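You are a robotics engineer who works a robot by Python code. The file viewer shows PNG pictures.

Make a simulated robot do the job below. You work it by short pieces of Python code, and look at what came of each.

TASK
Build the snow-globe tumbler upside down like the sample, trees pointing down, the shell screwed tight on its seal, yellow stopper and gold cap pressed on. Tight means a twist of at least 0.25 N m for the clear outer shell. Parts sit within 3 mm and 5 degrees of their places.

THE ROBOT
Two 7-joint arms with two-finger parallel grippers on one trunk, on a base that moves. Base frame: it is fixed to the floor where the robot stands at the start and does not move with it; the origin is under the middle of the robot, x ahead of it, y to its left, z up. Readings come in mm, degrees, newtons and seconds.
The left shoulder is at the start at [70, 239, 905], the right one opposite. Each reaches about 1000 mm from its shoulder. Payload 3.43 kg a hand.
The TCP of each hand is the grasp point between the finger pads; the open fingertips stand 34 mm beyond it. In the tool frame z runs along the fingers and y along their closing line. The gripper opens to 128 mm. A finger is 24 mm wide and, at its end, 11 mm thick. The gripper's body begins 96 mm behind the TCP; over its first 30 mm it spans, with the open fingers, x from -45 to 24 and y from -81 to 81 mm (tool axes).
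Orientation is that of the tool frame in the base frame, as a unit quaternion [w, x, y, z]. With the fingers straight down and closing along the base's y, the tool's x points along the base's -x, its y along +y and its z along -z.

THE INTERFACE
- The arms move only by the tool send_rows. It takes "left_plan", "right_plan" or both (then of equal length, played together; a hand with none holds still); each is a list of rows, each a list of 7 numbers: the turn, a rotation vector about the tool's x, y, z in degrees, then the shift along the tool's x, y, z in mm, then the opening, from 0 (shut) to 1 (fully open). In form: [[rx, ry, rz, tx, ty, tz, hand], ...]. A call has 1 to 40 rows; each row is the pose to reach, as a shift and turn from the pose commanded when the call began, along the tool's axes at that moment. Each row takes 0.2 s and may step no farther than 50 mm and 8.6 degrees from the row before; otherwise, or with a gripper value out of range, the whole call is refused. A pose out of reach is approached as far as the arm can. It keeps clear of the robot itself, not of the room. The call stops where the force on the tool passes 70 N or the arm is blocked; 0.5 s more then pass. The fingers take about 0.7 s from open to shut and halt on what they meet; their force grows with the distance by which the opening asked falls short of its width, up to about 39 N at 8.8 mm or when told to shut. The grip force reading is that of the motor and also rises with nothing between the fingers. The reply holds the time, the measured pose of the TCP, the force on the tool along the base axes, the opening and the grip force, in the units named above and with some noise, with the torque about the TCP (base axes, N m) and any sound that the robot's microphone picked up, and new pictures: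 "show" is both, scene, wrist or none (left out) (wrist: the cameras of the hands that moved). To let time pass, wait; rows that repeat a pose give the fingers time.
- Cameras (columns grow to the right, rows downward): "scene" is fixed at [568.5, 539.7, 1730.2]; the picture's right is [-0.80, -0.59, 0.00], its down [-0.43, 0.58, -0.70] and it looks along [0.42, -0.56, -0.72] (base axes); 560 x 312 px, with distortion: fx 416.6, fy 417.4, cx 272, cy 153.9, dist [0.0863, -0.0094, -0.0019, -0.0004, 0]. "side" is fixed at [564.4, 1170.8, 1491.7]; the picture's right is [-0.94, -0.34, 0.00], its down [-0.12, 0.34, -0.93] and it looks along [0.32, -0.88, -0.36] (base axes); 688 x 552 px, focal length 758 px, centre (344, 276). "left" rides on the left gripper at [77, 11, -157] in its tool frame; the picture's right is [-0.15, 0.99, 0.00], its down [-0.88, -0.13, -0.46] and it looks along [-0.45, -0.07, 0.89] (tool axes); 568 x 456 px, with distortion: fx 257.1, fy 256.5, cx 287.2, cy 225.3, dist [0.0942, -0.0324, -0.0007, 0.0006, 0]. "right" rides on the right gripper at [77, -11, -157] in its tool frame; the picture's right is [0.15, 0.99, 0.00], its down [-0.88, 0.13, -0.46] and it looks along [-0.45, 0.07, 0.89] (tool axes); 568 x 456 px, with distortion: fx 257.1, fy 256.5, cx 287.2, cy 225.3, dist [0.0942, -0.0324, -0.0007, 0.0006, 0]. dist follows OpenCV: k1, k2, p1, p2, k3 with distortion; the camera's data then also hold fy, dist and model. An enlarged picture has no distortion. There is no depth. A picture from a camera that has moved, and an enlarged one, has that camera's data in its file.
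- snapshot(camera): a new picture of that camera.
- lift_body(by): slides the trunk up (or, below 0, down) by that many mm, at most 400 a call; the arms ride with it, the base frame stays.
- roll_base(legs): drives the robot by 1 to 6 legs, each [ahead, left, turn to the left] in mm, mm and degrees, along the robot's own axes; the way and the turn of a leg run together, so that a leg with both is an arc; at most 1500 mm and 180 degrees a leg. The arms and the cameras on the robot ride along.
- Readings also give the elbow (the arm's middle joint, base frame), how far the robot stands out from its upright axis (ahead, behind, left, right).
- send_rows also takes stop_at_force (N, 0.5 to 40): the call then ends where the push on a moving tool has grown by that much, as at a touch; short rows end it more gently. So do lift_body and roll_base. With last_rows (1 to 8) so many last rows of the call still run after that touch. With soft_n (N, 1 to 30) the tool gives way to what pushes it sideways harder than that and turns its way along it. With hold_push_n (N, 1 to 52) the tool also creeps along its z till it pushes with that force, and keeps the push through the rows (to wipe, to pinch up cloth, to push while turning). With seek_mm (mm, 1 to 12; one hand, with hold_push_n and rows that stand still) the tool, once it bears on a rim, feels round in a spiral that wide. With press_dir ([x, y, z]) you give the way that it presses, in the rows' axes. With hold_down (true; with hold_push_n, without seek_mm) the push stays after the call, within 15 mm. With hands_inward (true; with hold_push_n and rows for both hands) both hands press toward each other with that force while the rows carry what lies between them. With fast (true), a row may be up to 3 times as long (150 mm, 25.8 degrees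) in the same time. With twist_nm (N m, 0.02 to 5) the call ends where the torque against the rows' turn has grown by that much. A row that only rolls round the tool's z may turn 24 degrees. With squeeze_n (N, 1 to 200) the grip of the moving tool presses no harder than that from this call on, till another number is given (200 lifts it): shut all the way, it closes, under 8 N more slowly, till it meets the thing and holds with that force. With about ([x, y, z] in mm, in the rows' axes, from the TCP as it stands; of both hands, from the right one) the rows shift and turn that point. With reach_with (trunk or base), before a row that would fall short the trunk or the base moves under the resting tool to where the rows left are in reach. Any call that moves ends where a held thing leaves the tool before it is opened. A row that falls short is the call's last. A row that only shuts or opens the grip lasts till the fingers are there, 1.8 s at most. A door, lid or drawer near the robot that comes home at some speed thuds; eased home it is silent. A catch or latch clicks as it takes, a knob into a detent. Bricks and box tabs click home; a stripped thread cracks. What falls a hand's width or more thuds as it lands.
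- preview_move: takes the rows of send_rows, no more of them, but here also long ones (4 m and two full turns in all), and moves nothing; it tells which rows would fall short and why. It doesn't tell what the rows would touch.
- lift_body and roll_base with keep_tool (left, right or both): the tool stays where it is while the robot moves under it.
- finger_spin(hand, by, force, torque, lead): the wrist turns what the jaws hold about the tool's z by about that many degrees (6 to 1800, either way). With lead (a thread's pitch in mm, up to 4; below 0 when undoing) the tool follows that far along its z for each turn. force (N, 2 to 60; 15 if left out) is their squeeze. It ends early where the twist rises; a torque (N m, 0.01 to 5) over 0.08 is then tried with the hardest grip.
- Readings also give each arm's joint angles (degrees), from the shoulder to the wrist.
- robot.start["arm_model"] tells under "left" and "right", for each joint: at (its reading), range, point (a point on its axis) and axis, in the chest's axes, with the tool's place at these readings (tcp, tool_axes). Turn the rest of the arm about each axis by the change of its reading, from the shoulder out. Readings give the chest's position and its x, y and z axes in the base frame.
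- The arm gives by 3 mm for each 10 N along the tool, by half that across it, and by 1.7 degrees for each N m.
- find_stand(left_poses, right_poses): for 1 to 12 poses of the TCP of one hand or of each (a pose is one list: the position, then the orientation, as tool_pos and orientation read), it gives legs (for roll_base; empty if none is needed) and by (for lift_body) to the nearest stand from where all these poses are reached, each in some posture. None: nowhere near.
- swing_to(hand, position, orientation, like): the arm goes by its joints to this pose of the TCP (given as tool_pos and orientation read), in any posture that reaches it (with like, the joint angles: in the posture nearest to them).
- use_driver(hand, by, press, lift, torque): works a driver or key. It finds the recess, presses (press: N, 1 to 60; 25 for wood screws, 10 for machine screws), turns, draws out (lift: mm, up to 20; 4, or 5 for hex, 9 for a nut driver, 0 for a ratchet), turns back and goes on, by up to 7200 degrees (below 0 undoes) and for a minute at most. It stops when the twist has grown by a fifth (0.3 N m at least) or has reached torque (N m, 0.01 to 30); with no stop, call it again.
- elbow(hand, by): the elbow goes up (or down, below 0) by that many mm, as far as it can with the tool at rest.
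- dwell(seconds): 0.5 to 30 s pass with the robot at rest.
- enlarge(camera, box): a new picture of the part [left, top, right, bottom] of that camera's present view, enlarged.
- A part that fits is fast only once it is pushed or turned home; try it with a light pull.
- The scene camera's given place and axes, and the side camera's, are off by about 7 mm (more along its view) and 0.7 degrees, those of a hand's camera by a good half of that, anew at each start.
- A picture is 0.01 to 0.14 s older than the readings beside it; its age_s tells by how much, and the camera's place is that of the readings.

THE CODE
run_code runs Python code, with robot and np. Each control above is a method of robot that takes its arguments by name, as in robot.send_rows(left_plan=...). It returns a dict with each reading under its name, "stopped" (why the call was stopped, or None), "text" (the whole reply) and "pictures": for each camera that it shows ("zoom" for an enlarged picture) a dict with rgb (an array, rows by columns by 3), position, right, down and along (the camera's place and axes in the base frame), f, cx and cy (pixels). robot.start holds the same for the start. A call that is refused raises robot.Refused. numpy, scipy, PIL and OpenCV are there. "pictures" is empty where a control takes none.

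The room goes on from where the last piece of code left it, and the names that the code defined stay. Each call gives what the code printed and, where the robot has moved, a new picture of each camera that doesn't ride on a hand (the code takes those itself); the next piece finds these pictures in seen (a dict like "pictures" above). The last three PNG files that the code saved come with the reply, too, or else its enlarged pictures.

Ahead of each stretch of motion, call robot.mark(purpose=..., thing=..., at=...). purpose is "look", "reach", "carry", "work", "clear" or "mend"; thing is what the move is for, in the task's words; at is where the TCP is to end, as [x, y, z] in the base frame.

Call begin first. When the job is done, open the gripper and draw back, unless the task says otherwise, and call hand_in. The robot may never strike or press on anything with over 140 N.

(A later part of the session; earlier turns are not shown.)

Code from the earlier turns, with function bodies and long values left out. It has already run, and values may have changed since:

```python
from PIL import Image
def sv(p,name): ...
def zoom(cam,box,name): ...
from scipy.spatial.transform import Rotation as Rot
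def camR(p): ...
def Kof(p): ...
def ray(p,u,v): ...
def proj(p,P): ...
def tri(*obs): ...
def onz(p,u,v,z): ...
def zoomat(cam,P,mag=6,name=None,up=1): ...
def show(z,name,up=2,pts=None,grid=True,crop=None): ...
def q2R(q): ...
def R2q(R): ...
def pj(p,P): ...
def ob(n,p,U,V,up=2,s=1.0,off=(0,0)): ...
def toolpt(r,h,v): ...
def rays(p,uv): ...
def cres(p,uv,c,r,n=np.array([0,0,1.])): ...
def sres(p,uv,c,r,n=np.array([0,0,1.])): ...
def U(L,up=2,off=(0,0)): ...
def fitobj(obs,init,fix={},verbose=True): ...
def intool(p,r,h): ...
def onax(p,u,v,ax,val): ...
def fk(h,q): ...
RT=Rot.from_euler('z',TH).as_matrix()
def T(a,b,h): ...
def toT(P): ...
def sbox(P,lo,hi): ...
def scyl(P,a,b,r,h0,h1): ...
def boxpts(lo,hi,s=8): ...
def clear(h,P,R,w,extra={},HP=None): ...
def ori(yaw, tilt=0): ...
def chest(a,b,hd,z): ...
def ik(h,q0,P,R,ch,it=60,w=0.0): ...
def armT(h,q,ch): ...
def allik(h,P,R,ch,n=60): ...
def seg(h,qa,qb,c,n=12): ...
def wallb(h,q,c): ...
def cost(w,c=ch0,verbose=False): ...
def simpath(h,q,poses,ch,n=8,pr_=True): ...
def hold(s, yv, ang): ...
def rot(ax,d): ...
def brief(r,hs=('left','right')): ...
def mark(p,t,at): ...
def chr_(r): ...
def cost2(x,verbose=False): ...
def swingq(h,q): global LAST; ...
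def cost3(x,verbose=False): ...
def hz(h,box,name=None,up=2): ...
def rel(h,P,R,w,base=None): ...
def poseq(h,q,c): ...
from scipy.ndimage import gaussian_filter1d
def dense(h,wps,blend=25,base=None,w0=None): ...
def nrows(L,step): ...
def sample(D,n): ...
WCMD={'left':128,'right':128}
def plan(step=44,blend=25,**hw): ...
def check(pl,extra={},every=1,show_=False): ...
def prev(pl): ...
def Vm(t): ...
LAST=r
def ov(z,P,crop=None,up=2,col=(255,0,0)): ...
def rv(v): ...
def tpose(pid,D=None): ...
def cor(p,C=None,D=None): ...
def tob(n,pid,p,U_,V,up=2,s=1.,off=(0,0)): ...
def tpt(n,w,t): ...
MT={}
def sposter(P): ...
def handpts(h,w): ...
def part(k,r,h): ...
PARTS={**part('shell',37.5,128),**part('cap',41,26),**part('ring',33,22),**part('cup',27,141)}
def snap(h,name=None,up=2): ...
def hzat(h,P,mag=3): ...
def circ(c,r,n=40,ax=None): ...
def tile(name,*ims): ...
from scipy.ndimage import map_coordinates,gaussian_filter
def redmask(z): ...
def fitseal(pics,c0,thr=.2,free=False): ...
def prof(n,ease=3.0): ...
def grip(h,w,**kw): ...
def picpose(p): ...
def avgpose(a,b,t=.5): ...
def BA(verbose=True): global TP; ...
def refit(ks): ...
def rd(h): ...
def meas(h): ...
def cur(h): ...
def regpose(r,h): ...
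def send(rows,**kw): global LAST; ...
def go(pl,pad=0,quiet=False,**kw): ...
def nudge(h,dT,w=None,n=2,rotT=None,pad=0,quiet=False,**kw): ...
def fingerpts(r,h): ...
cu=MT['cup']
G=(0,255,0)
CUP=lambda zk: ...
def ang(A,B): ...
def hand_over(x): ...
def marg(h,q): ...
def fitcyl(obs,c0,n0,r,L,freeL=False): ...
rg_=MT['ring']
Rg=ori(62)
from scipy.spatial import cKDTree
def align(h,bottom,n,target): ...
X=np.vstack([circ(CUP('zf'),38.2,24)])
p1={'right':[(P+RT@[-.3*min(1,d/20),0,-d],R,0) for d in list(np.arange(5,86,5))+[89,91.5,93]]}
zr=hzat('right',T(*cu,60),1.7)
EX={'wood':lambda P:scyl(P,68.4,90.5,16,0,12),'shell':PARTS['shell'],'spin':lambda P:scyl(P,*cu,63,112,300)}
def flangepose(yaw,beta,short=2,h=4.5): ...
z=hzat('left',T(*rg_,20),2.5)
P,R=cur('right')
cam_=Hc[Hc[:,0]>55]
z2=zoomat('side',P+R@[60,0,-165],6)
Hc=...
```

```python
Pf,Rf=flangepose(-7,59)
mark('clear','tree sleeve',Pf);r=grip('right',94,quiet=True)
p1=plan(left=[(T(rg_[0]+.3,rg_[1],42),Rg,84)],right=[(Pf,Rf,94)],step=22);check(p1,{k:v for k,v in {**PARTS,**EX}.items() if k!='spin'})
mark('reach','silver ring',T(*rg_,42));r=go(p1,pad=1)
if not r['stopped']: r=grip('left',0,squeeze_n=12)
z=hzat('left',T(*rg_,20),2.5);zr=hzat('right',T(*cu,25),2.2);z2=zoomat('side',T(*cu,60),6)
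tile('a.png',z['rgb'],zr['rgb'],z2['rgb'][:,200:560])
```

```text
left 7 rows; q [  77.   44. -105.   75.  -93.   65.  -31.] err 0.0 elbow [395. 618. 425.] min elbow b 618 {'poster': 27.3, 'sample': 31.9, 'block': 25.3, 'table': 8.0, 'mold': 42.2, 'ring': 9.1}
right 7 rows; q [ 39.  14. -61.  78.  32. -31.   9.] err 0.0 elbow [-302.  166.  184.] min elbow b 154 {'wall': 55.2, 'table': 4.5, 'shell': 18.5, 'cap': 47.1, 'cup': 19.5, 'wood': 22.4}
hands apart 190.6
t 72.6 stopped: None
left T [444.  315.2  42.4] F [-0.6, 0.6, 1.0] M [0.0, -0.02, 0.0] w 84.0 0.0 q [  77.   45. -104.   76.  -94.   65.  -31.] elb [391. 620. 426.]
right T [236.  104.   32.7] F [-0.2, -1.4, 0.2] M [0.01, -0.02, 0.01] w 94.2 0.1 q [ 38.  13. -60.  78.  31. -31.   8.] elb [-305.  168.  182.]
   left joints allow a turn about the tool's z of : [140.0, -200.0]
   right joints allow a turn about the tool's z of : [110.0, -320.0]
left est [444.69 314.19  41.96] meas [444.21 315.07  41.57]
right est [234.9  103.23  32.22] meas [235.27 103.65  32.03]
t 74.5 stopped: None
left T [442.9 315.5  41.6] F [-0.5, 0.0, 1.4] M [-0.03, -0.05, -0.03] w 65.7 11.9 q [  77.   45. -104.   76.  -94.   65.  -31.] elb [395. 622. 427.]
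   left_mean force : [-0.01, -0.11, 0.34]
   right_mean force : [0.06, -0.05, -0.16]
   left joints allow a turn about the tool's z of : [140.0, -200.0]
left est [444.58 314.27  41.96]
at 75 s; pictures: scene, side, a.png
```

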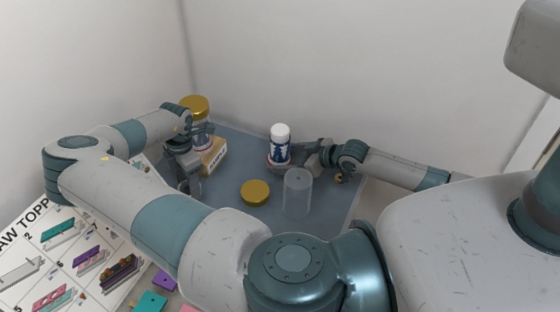

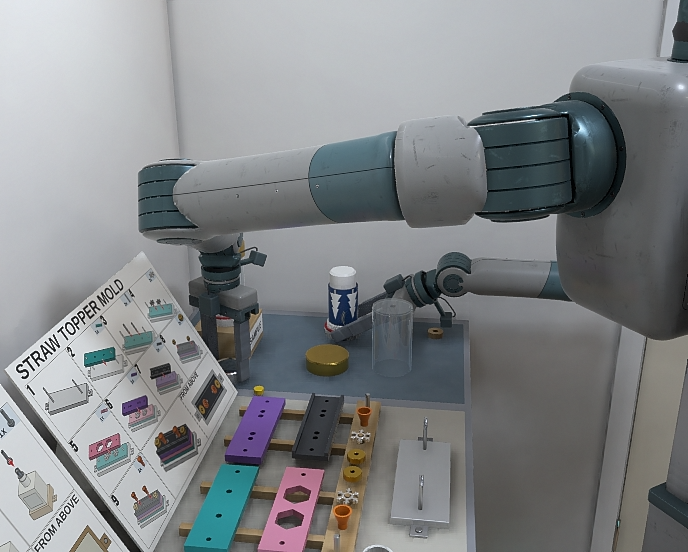

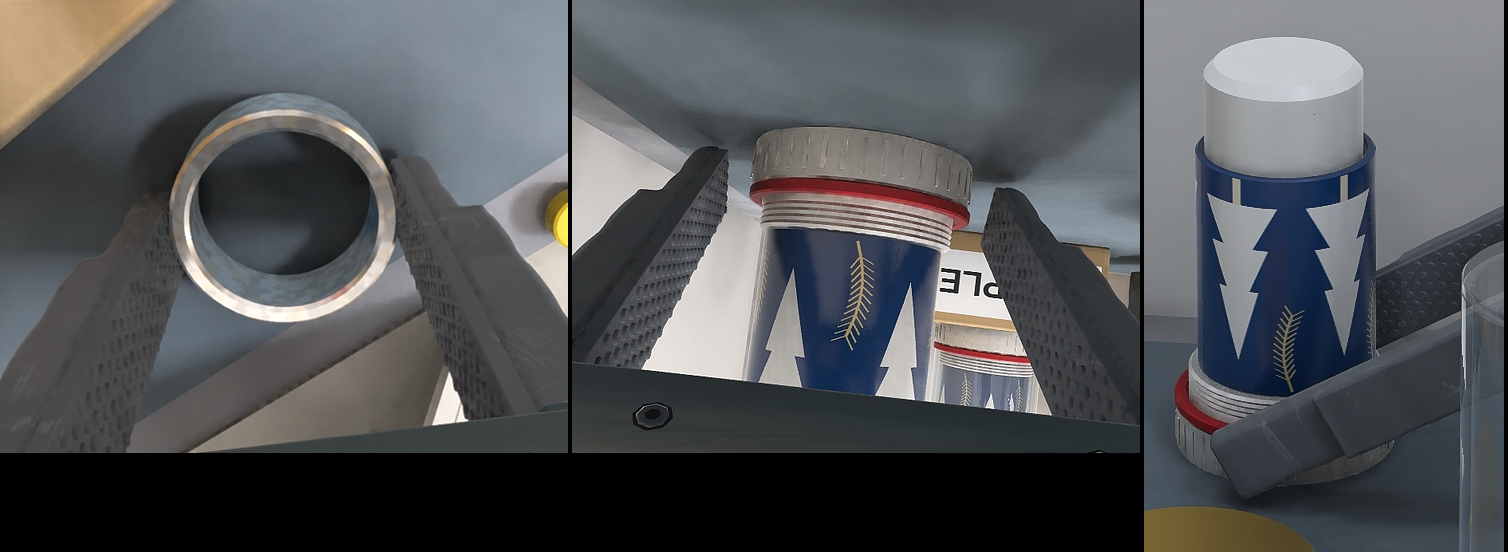

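```python
P0=cur('left')[0]
p1=plan(left=[(P0+[0,0,50],Rg,0),(T(350,270,175),Rg,0),(T(*cu,220),Rg,0),(T(*cu,190),Rg,0)],step=40,blend=18);check(p1,PARTS);prev(p1)
mark('carry','silver ring',T(*cu,151));r=go(p1,pad=1)
P,R=cur('left');X=np.vstack([circ(P+R@[0,0,40.5],33,24),circ(P+R@[0,0,18.5],33,24)]);X2=circ(CUP('zt'),23.8,24)
def ov2(z,L,crop=None,up=2):
    show(z,'t.jpg',up,[(pj(cor(z),P),col) for P,col in L],crop=crop);return np.array(Image.open('t.jpg'))
z=hzat('left',T(*cu,150),3);z2=zoomat('side',T(*cu,150),6);RED=(255,0,0)
tile('a.png',ov2(z,[(X,G),(X2,RED)],crop=(124,68,444,398)),ov2(z2,[(X,G),(X2,RED)],crop=(194,146,494,376)))
```

```text
left 14 rows; q [  88.   18. -100.   68.  -88.   80.  -14.] err 0.0 elbow [309. 434. 487.] min elbow b 434 {'poster': 30.4, 'sample': 20.2, 'block': 27.9, 'wall': 28.8, 'table': 20.2, 'mold': 47.9, 'ring': -0.2, 'cup': 16.1}
hands apart 54.5
every row is in reach
t 77.8 stopped: None
left T [258.6 102.7 190.6] F [0.0, -0.5, 0.1] M [-0.01, 0.0, -0.04] w 65.6 11.6 q [ 88.  18. -99.  69. -89.  80. -13.] elb [307. 435. 486.]
   left joints allow a turn about the tool's z of : [150.0, -190.0]
left est [259.31 100.66 190.2 ] meas [258.83 102.16 190.65]
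at 78 s; pictures: scene, side, a.png
```

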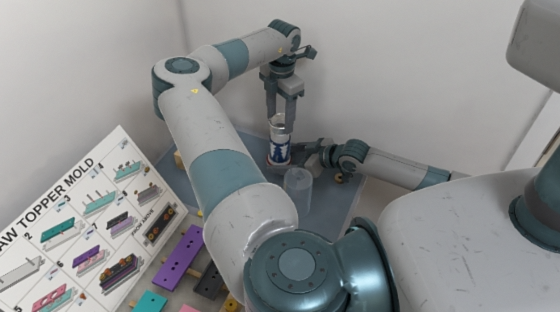

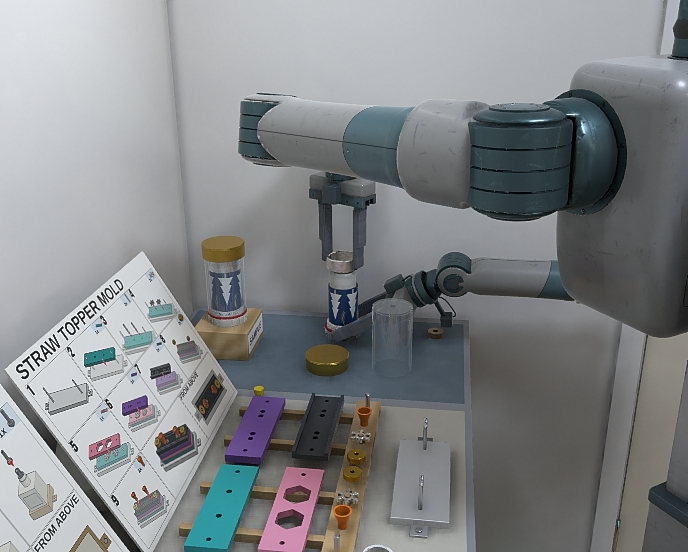

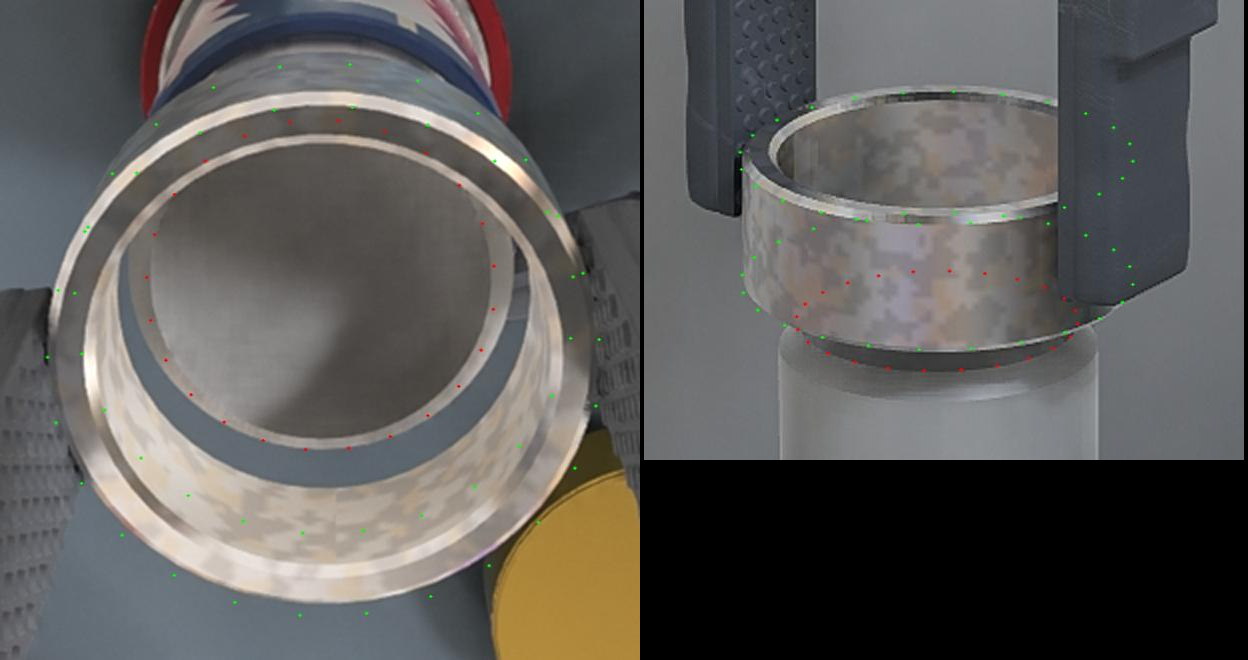

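```python
P,R=cur('left');r=go({'left':[(P+RT@[.3,-.3,-d],R,0) for d in(4,8,11,14,18,23,28,33,36.5,38.5,39.3)]},stop_at_force=4)
z2=zoomat('side',T(*cu,110),6);z1=zoomat('scene',T(*cu,110),6)
tile('a.png',ov2(z2,[(X2,RED)],crop=(194,116,494,376)),ov2(z1,[(X2,RED)],crop=(160,26,400,286)))
```

```text
t 80.3 stopped: None
left T [258.2  98.6 152.1] F [-0.4, 0.0, 2.7] M [0.03, 0.1, 0.04] w 65.6 11.4 q [  85.   17. -100.   66.  -90.   77.  -14.] elb [304. 431. 468.]
   left joints allow a turn about the tool's z of : [150.0, -180.0]
left est [259.51 100.23 150.98] meas [258.61  99.12 151.77]
at 80 s; pictures: scene, side, a.png
```

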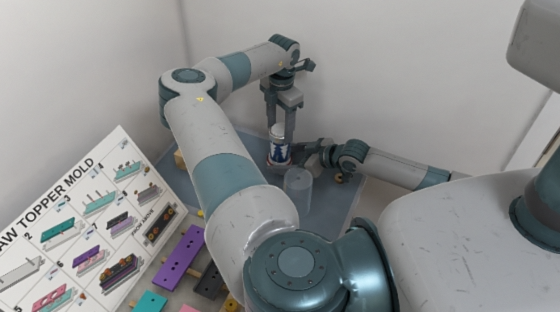

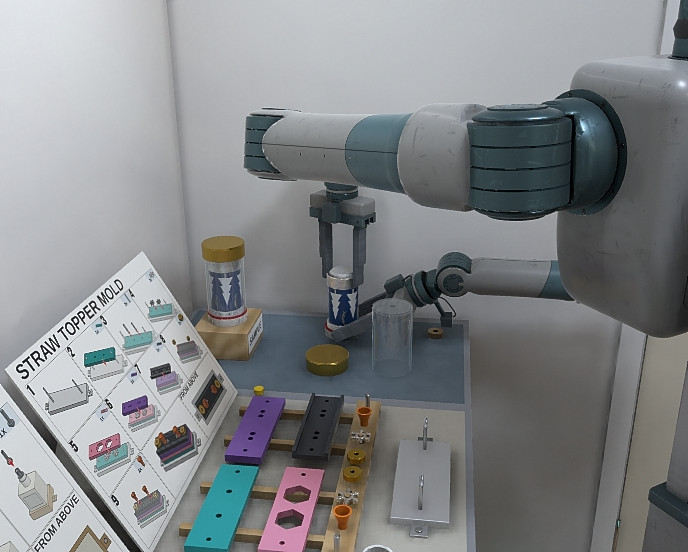

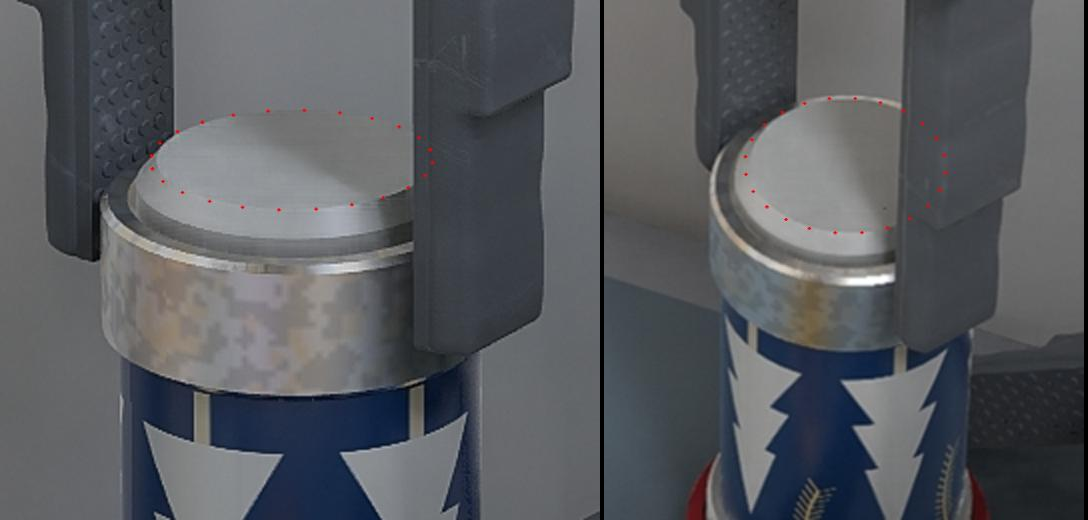

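```python
sh=MT['shell'];PR,RR=cur('right');KT=cKDTree(handpts('right',94)@RR.T+PR);HP=handpts('left',92)
print([(y,round(KT.query(HP@ori(y).T+T(*sh,130))[0].min())) for y in range(60,241,15)])
print([(y,round(KT.query(handpts('left',80)@ori(y).T+T(*cu,149))[0].min())) for y in range(-90,241,15)])
P0=cur('left')[0];WCMD['left']=92;Rsh=ori(115)
p1=plan(left=[(P0+[0,0,55],Rg,92),(T(*sh,205),Rsh,92),(T(*sh,176),Rsh,92)],step=42,blend=14);check(p1,PARTS);prev(p1)
simpath('left',np.array(LAST['left_joint angles']),[('shell',T(*sh,130),Rsh),('up',T(*sh,300),ori(160)),('over',T(*cu,300),ori(232)),('down',T(*cu,155),ori(232)),('t',T(*cu,155),ori(120)),('t',T(*cu,152),ori(10)),('t',T(*cu,150),ori(-85))],chr_(LAST))
```

```text
[(60, 27), (75, 41), (90, 47), (105, 34), (120, 22), (135, 8), (150, 3), (165, 2), (180, 2), (195, 2), (210, 7), (225, 15), (240, 27)]
[(-90, 31), (-75, 32), (-60, 35), (-45, 44), (-30, 55), (-15, 61), (0, 61), (15, 55), (30, 45), (45, 36), (60, 32), (75, 31), (90, 31), (105, 32), (120, 35), (135, 44), (150, 55), (165, 61), (180, 61), (195, 55), (210, 45), (225, 36), (240, 32)]
left 13 rows; q [  88.   28. -102.  108.  -96.   78.   70.] err 0.0 elbow [353. 497. 488.] min elbow b 430 {'wall': 29.1, 'shell': 16.4, 'cup': 18.9}
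hands apart 32.9
every row is in reach
shell [  83.   28. -103.  106. -101.   76.   69.] 0.0 min|j6| 76 [[349.0, 497.0, 452.0], [147.0, 240.0, 366.0]]
up [ 96.  30. -93. 109. -85.  88. 114.] 0.0 min|j6| 78 [[356.0, 505.0, 546.0], [147.0, 240.0, 536.0]]
over [ 95.  18. -95.  68. -84.  88. 156.] 0.0 min|j6| 88 [[308.0, 435.0, 543.0], [259.0, 100.0, 536.0]]
down [ 84.  17. -99.  65. -90.  78. 155.] 0.0 min|j6| 78 [[300.0, 428.0, 462.0], [259.0, 100.0, 391.0]]
t [ 84.  17. -99.  65. -90.  78.  43.] 0.0 min|j6| 78 [[300.0, 428.0, 463.0], [260.0, 100.0, 391.0]]
t [  84.   17. -100.   65.  -90.   77.  -67.] 0.0 min|j6| 77 [[300.0, 428.0, 461.0], [260.0, 100.0, 388.0]]
t [  84.   17. -100.   65.  -90.   77. -162.] 0.0 min|j6| 77 [[300.0, 427.0, 461.0], [259.0, 100.0, 386.0]]
at 80 s; pictures: scene, side
```

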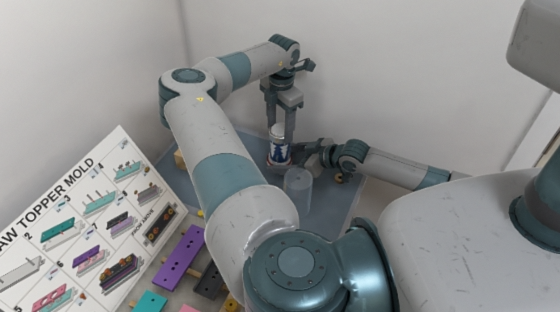

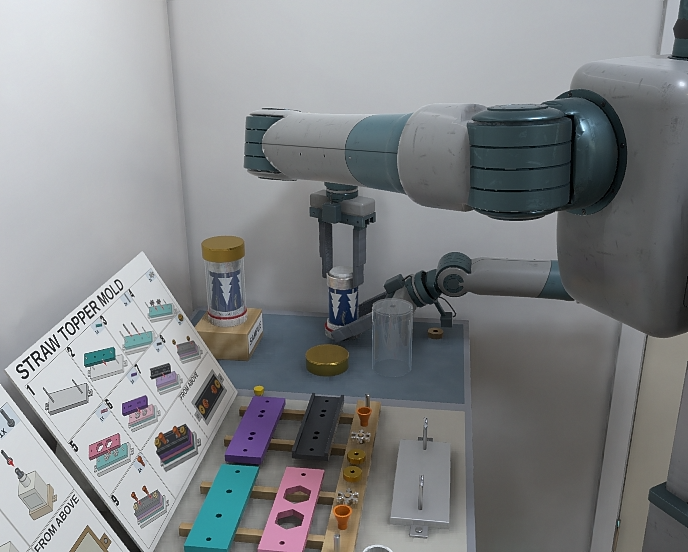

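```python
Rsh=ori(108)
mark('clear','silver ring',P0+[0,0,55]);r=grip('left',92,quiet=True)
p1=plan(left=[(P0+[0,0,58],Rg,92),(T(*sh,208),Rsh,92),(T(*sh,174),Rsh,92)],step=42,blend=14)
mark('reach','clear outer shell',T(*sh,130));r=go(p1)
X=np.vstack([circ(T(*sh,128.7),37.45,24),circ(T(*sh,1),37.45,24),circ(T(*sh,128.7),5.8,8)])
z=hzat('left',T(*sh,110),2.2);z2=zoomat('side',T(200,170,90),4)
tile('a.png',ov2(z,[(X,G)],up=1),ov2(z2,[(X,G),(X2,RED),(fingerpts(LAST,'left'),RED)],up=1))
```

```text
t 83.8 stopped: None
left T [145.3 242.4 174.3] F [0.2, 0.3, 0.6] M [-0.01, 0.0, 0.02] w 92.2 0.0 q [  89.   28. -104.  109.  -96.   77.   64.] elb [354. 499. 494.]
   left joints allow a turn about the tool's z of : [230.0, -110.0]
left est [146.31 239.97 174.  ] meas [145.64 240.99 173.99]
at 84 s; pictures: scene, side, a.png
```

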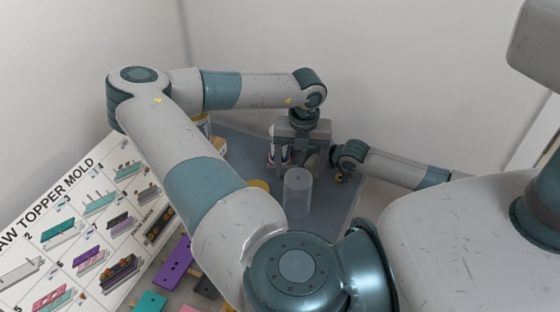

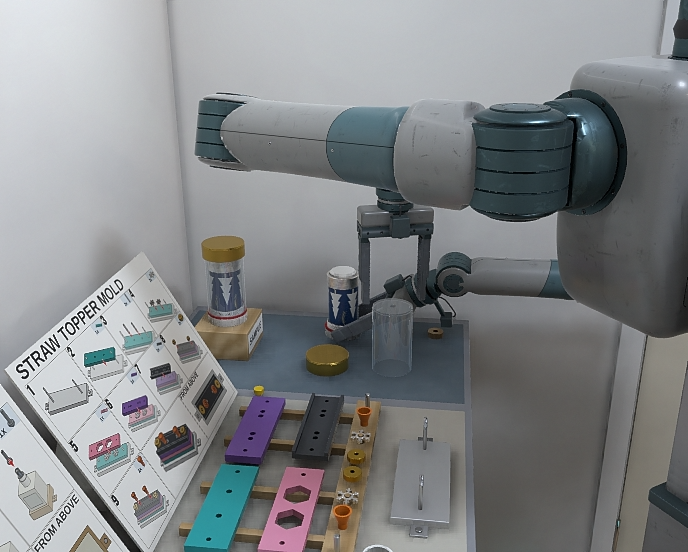

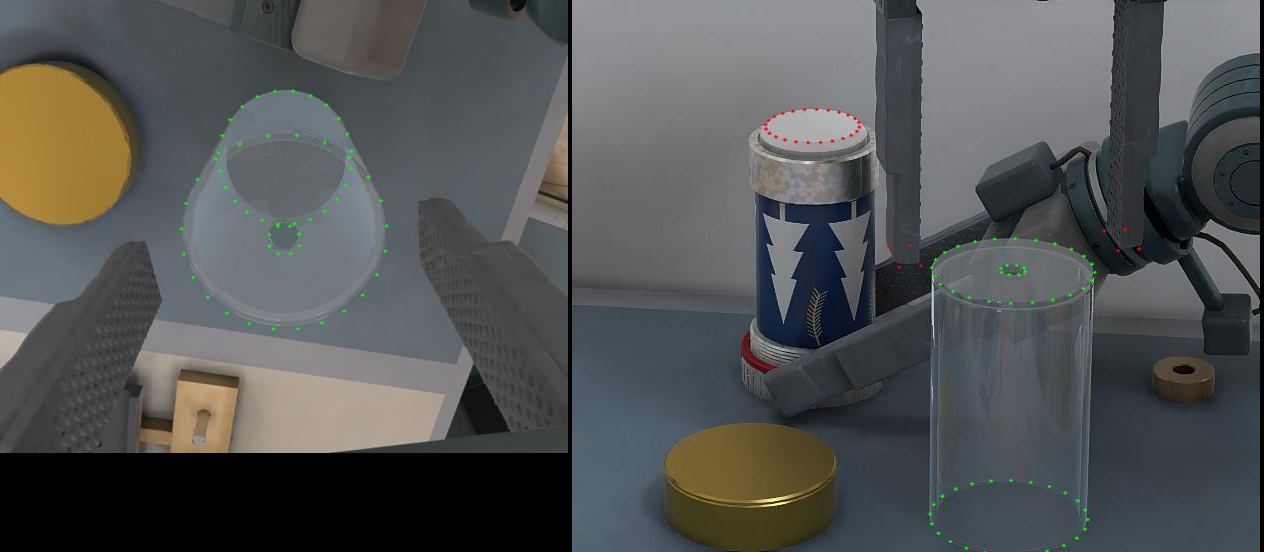

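```python
P,R=cur('left');r=go(plan(left=[(P+RT@[.4,-1.1,-45],Rsh,92)],step=22),pad=1)
def edgefit(z,c,r,arcs=None,k=7,free_z=False,sign=0,n=120,sig=1.0):
    q=cor(z);g=gaussian_filter(z['rgb'].astype(float),(sig,sig,0));t=np.linspace(0,2*np.pi,n,endpoint=False)
    d=np.c_[np.cos(t),np.sin(t),0*t];a=pj(q,c+r*d);b=pj(q,c+(r+.5)*d);tg=np.roll(a,-1,0)-np.roll(a,1,0);nn=np.c_[tg[:,1],-tg[:,0]];nn/=np.linalg.norm(nn,axis=1)[:,None];nn*=np.sign((nn*(b-a)).sum(1))[:,None]
    v=(q['position']-c)*[1,1,0];v/=np.linalg.norm(v);ph=np.degrees(np.arccos(d@v));s=np.arange(-k,k+.01,.25);out=[]
    for i in range(n):
        if arcs and not any(lo<=ph[i]<=hi for lo,hi in arcs): continue
        pts=a[i]+np.outer(s,nn[i]);pr_=np.stack([map_coordinates(g[...,j],pts[:,::-1].T,order=1,mode='nearest') for j in range(3)],1)
        gr=np.gradient(gaussian_filter1d(pr_,2,axis=0),axis=0);m=np.linalg.norm(gr,axis=1) if sign==0 else sign*gr.sum(1);j=m.argmax()
        if 0<j<len(s)-1: out.append(pts[j])
    return np.array(out)
z=hzat('left',T(*sh,110),1.9);z2=zoomat('side',T(*sh,110),6);z1=zoomat('scene',T(*sh,110),6)
show(z,'a.png',2,[(pj(cor(z),X),G),(pj(cor(z),fingerpts(LAST,'left')),RED)],crop=(84,48,484,428))
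tile('b.png',ov2(z2,[(X,G),(fingerpts(LAST,'left')+[0,0,1.5],RED)],crop=(124,176,564,406)),ov2(z1,[(X,G),(fingerpts(LAST,'left')+[0,0,1.5],RED)],crop=(110,40,450,270)))
```

```text
t 84.9 stopped: None
left T [145.3 238.6 130.5] F [-0.2, 0.9, -0.6] M [-0.01, 0.01, -0.01] w 92.2 0.0 q [  85.   27. -105.  106. -100.   74.   63.] elb [347. 493. 464.]
   left joints allow a turn about the tool's z of : [230.0, -110.0]
left est [146.62 238.86 129.1 ] meas [145.87 238.72 130.01]
at 85 s; pictures: scene, side, a.png, b.png
```

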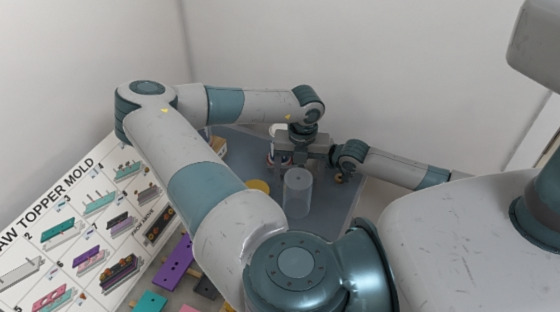

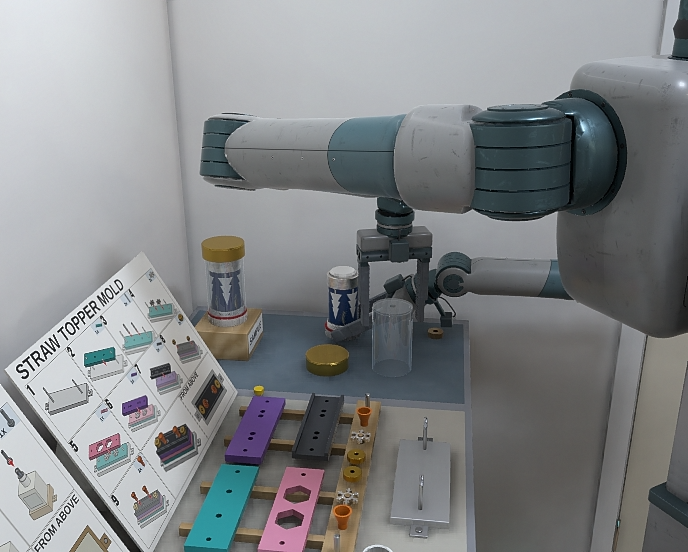

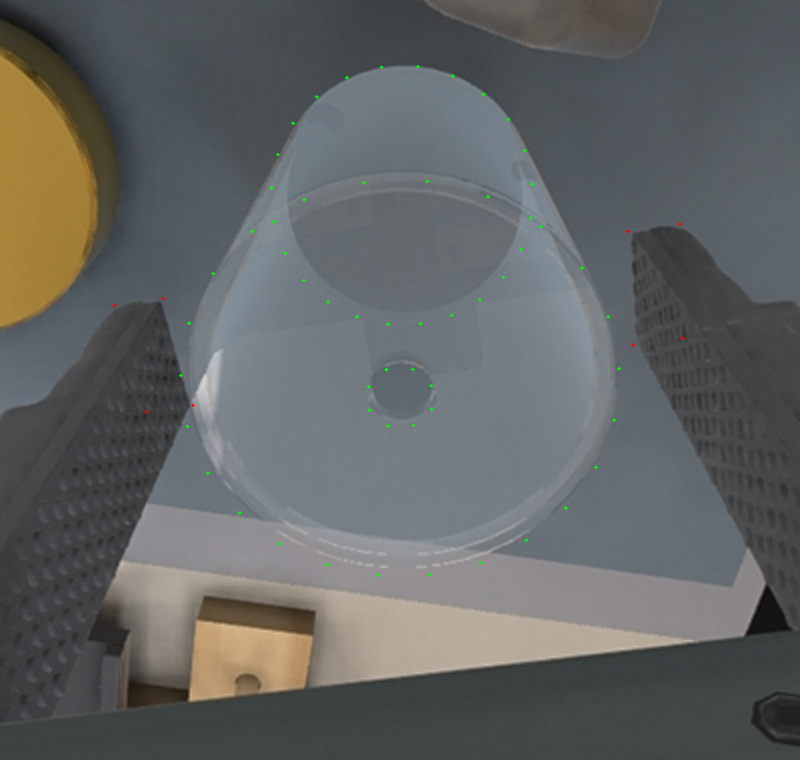

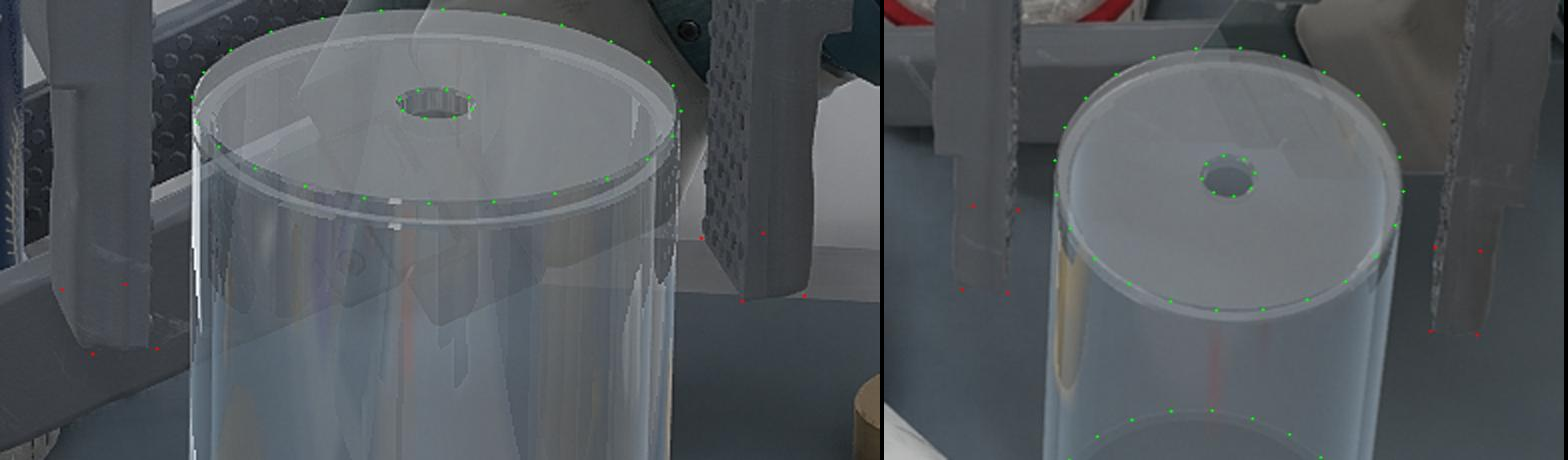

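```python
r=grip('left',0,squeeze_n=22)
P0=cur('left')[0];Rsc=ori(232)
if 71<r['left_grip_width']<77:
    p1=plan(left=[(P0+[0,0,45],Rsh,0),(P0+[0,0,175],ori(160),0),(T(*cu,308),ori(225),0),(T(*cu,279),Rsc,0)],step=44,blend=16);check(p1,{'cup':PARTS['cup']});prev(p1)
    print(min(KT.query(np.vstack([circ(P+R@[0,0,zz],37.5,30) for zz in range(0,131,10)]))[0].min() for P,R,w in p1['left']))
    mark('carry','clear outer shell',T(*cu,153));r=go(p1,pad=1)
    z2=zoomat('side',T(*cu,185),5);z1=zoomat('scene',T(*cu,195),4.5);z=hzat('left',T(*cu,170),2.2)
    P,R=cur('left');X=np.vstack([circ(P+R@[0,0,zz],37.45,24) for zz in(.4,128.4)])
    tile('a.png',ov2(z2,[(X,G),(X2,RED)],crop=(204,36,484,476)),ov2(z1,[(X,G),(X2,RED)],crop=(160,0,400,312)),ov2(z,[(X,G),(X2-[0,0,2],RED)],crop=(144,100,424,440)))
```

```text
t 86.1 stopped: None
left T [145.3 238.5 130.3] F [-0.2, -0.2, -0.1] M [0.01, -0.02, -0.01] w 73.8 19.8 q [  85.   27. -105.  106. -100.   75.   63.] elb [347. 493. 464.]
   left_mean force : [-0.08, -0.04, 0.0]
   right_mean force : [-0.07, -0.2, -0.09]
   left joints allow a turn about the tool's z of : [230.0, -110.0]
left est [146.57 238.84 129.2 ]
left 21 rows; q [  96.   18. -100.   69.  -82.   84.  156.] err 0.0 elbow [309. 434. 547.] min elbow b 434 {'wall': 54.5}
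hands apart 34.7
every row is in reach
20.24067418621083
t 90.7 stopped: None
left T [258.5  99.8 279.3] F [0.4, 0.0, -2.1] M [0.01, 0.0, 0.01] w 73.8 20.0 q [  97.   18. -101.   69.  -81.   84.  156.] elb [307. 438. 547.]
   left joints allow a turn about the tool's z of : [320.0, -20.0]
left est [259.55  99.92 278.81] meas [259.62  99.71 278.36]
at 91 s; pictures: scene, side, a.png
```

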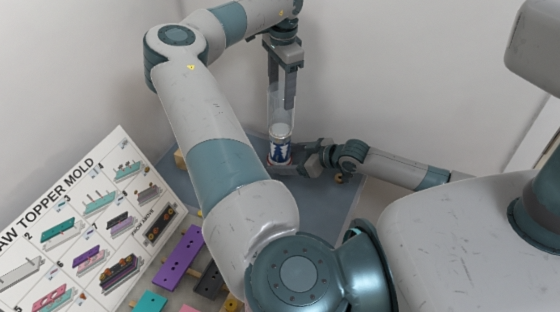

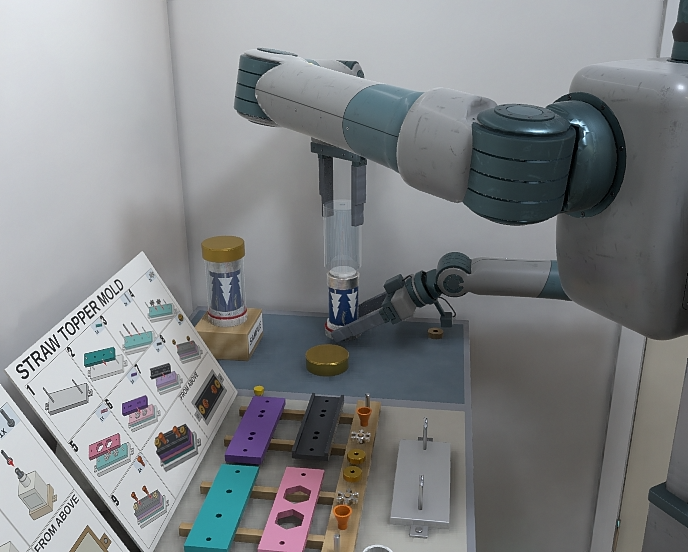

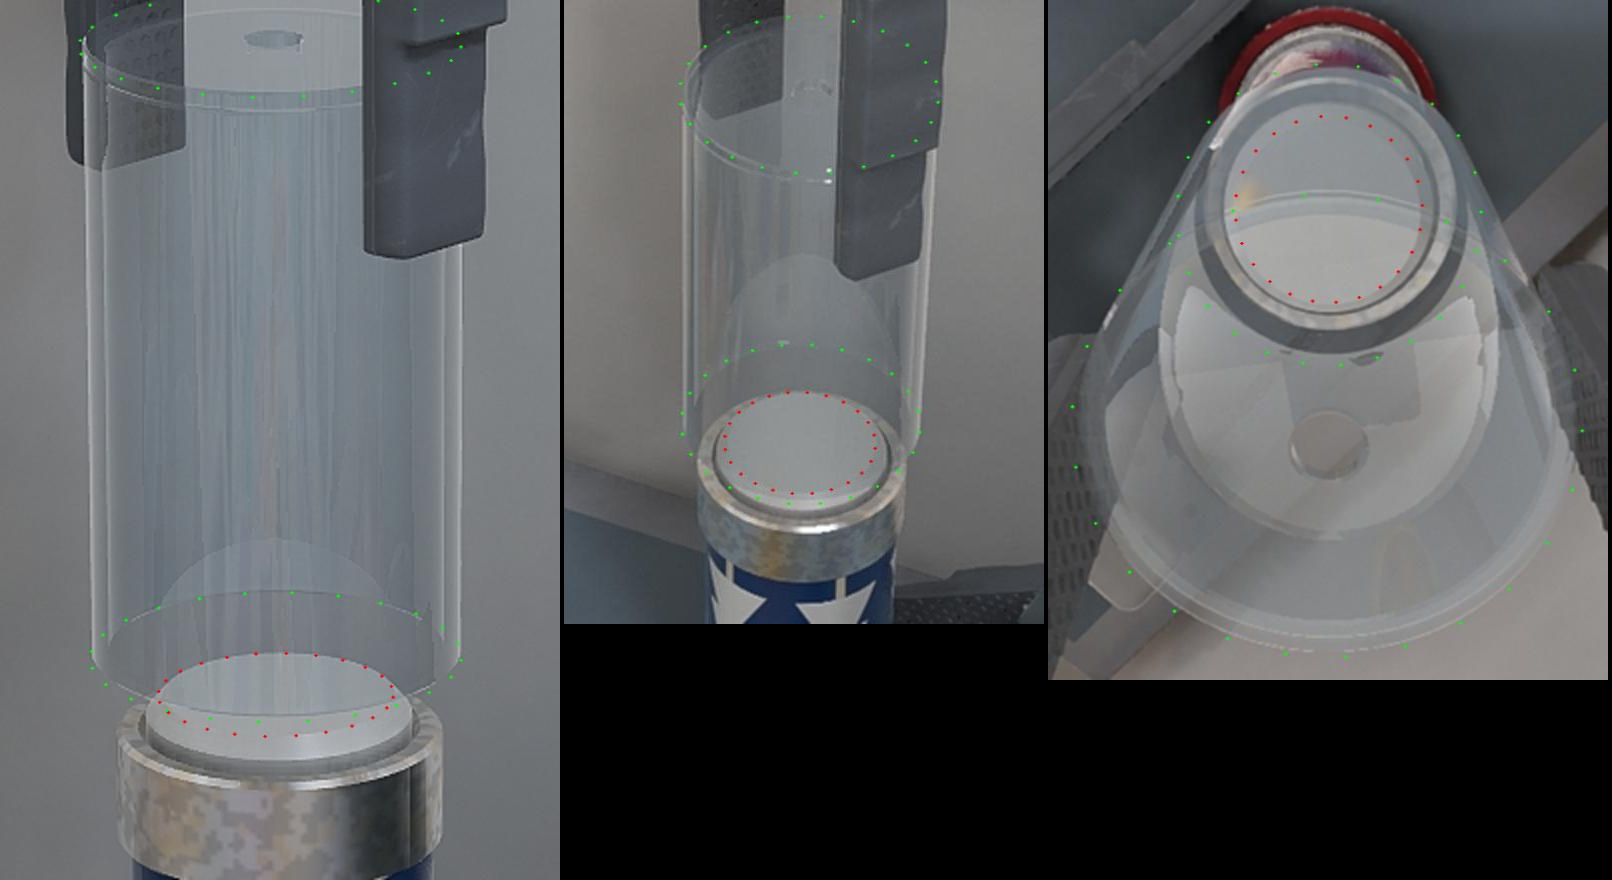

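```python
P,R=cur('left');r=go({'left':[(P+RT@[-.55,0,-d],R,0) for d in list(np.arange(5,111,5))+[113.5,115]]},stop_at_force=3)
z2=zoomat('side',T(*cu,85),6);zr=hzat('right',T(*cu,30),3)
tile('a.png',ov2(z2,[(X2,RED)],crop=(204,20,484,532)),ov2(zr,[(X2,RED)],crop=(54,50,514,400)))
```

```text
t 96.0 stopped: None
left T [258.9  98.3 162.6] F [-0.6, -0.5, -0.7] M [-0.03, 0.01, -0.02] w 73.8 19.8 q [  88.   17. -103.   67.  -87.   76.  156.] elb [302. 430. 481.]
   left joints allow a turn about the tool's z of : [320.0, -20.0]
left est [259.15  99.68 163.35] meas [259.5   99.1  162.28]
at 96 s; pictures: scene, side, a.png
```

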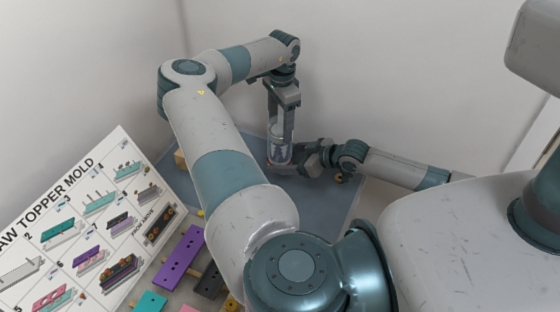

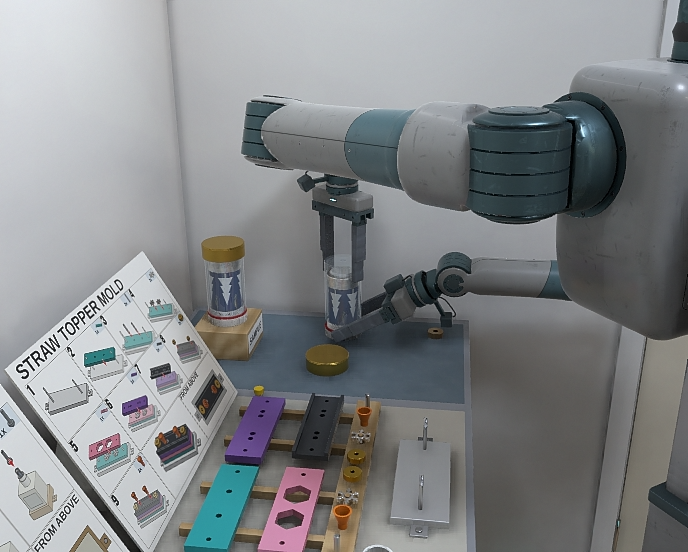

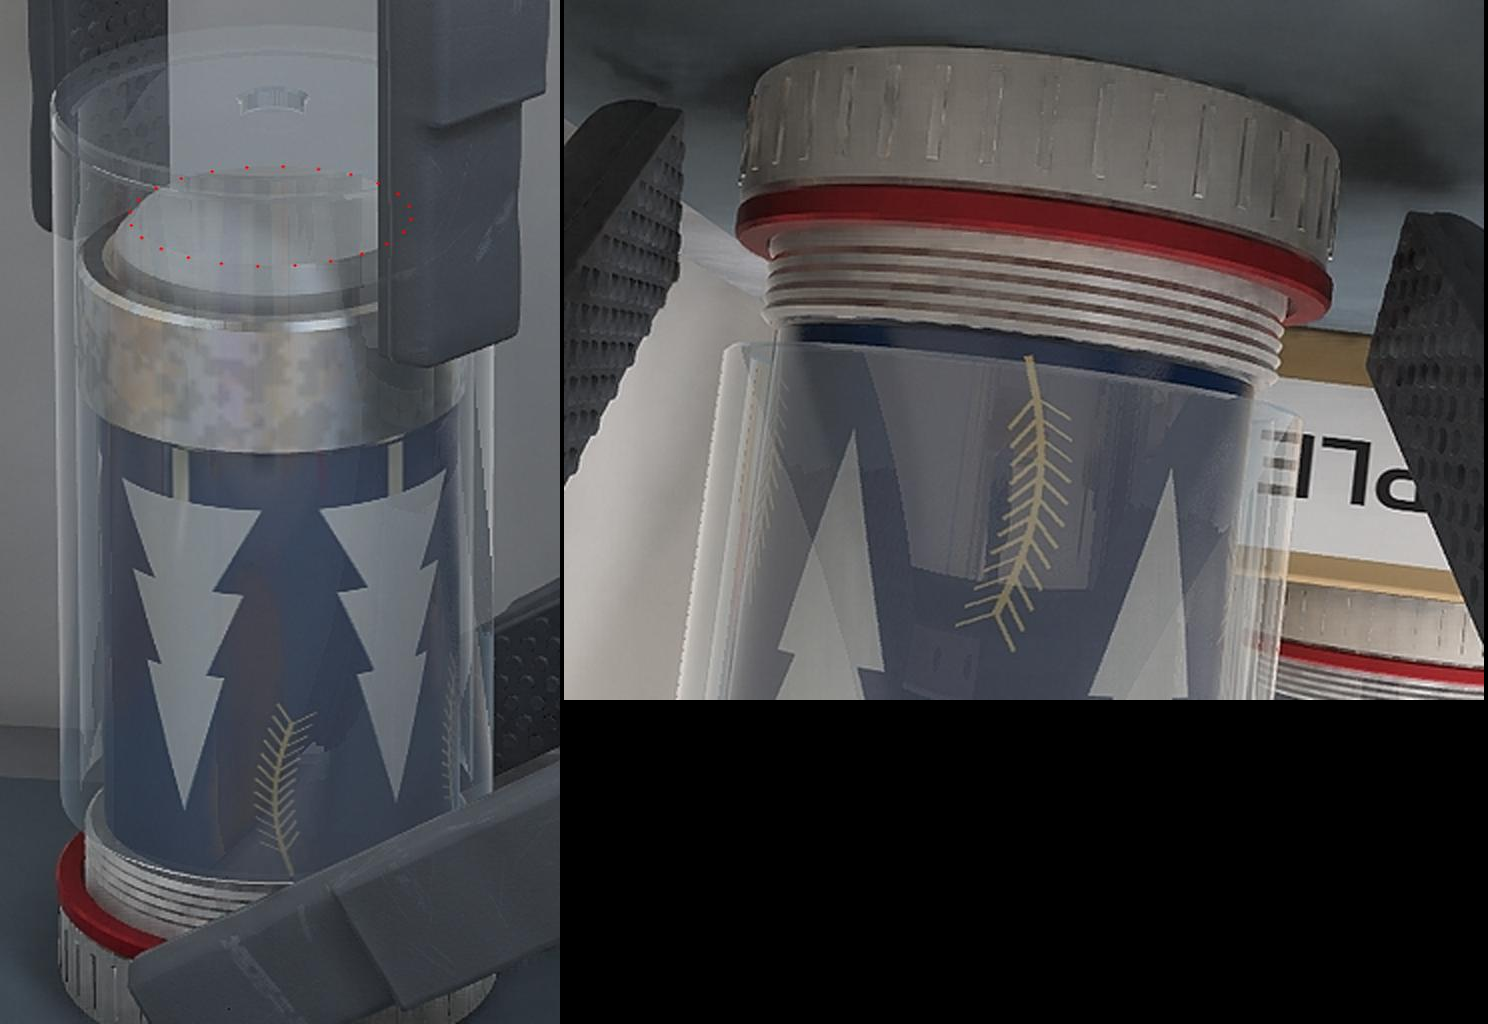

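```python
P,R=cur('left');r=go({'left':[(P+RT@[0,.4,-d],R,0) for d in(2,4,6,8,9.5,11,12,13,14,15,16)]},stop_at_force=5)
z2=zoomat('side',T(*cu,85),6);zr=hzat('right',T(*cu,22),2.6)
tile('a.png',ov2(z2,[(X2,RED)],crop=(204,20,484,532),up=1),ov2(zr,[(fingerpts(LAST,'right'),RED),(circ(CUP('zf'),38.2,24),G)],crop=(54,100,514,360)))
```

```text
t 98.3 stopped: stopped in row 9 (left hand): the force on the tool changed by as much as was asked; the commanded pose now lies on the row's line, as far along as the tool got
left T [259.8  98.8 153.4] F [-0.5, 0.6, 0.7] M [0.08, 0.09, -0.02] w 73.8 19.8 q [  87.   17. -104.   66.  -87.   76.  155.] elb [299. 430. 475.]
   left joints allow a turn about the tool's z of : [320.0, -20.0]
   stopped in row 9 (left hand) : the force on the tool changed by as much as was asked; the commanded pose now lies on the row's line, as far along as the tool got
left est [259.99  99.18 153.25] meas [259.99  99.18 153.25]
at 98 s; pictures: scene, side, a.png
```

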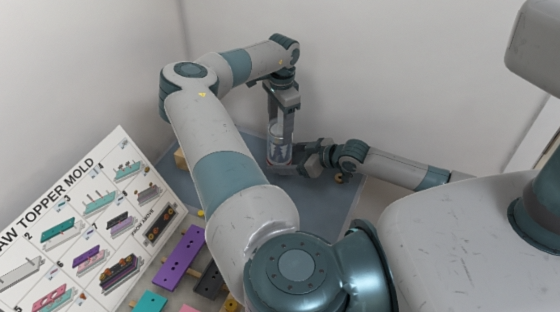

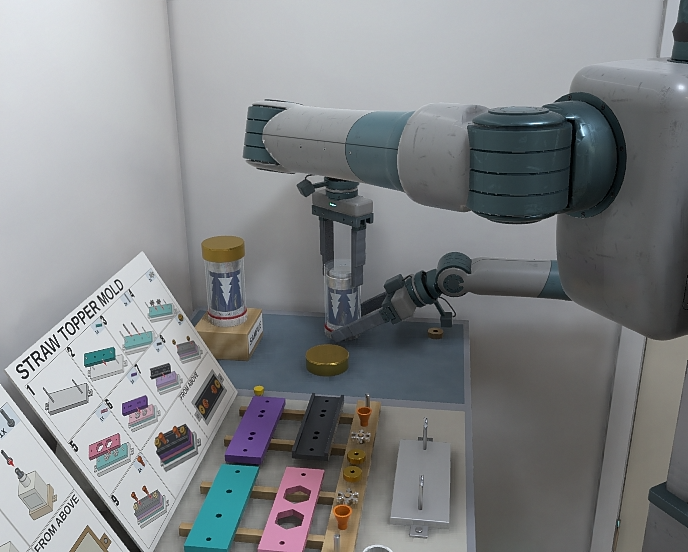

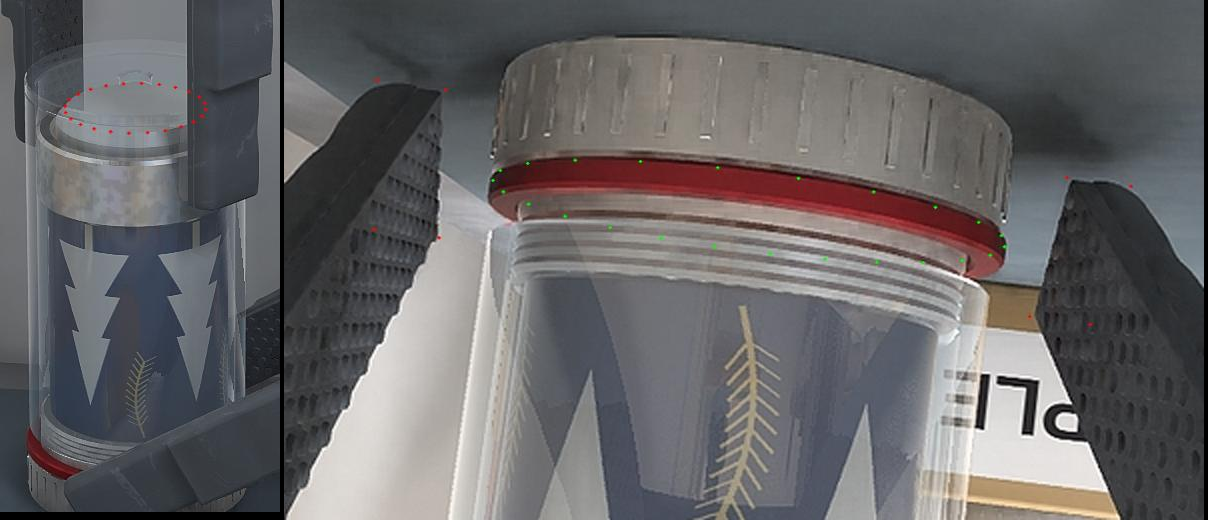

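```python
mark('work','clear outer shell',cur('left')[0]-[0,0,5])
r=grip('right',0,squeeze_n=15);print(r['left_force'],r['left_torque'])
zA=hzat('right',T(*cu,22),2.6)
def turn(angs,**kw):
    R0=rd('left')[1];r=send({'left':[[0,0,float(a),0,0,0,0] for a in angs]},**kw);brief(r);R1=rd('left')[1]
    print('turned',np.degrees(Rot.from_matrix(R0.T@R1).as_rotvec()));return r
if np.linalg.norm(r['right_force'])<8:
    r=turn([5,14]+list(np.arange(27,171,13))+[176,178],hold_push_n=6,twist_nm=.2)
zr=hzat('right',T(*cu,22),2.6)
Image.fromarray(np.vstack([ov2(q,[],crop=(54,100,514,300)) for q in(zA,zr)])).save('a.png')
```

```text
t 100.0 stopped: None
right T [234.6 103.5  31.3] F [-1.6, -0.2, 0.4] M [-0.03, -0.04, -0.04] w 75.8 16.0 q [ 39.  14. -61.  78.  31. -31.  10.] elb [-301.  168.  184.]
   left_mean force : [0.88, -0.01, 0.56]
   right_mean force : [-0.45, -0.1, 0.43]
   right joints allow a turn about the tool's z of : [110.0, -320.0]
right est [234.87 103.17  32.2 ]
[1.0, 0.3, 0.5] [0.06, 0.02, 0.04]
t 103.8 stopped: None
left T [256.5 100.  153.2] F [1.6, 0.1, 4.3] M [0.13, 0.02, 0.02] w 73.8 20.3 q [  85.   17. -100.   66.  -90.   77.  -22.] elb [303. 428. 466.]
right T [234.6 103.5  31.3] F [-2.2, -1.2, 0.2] M [0.01, -0.01, 0.0] w 75.8 15.5 q [ 39.  13. -61.  78.  31. -31.  10.] elb [-301.  168.  184.]
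   left joints allow a turn about the tool's z of : [140.0, -190.0]
turned [  0.4    0.04 177.78]
at 104 s; pictures: scene, side, a.png
```

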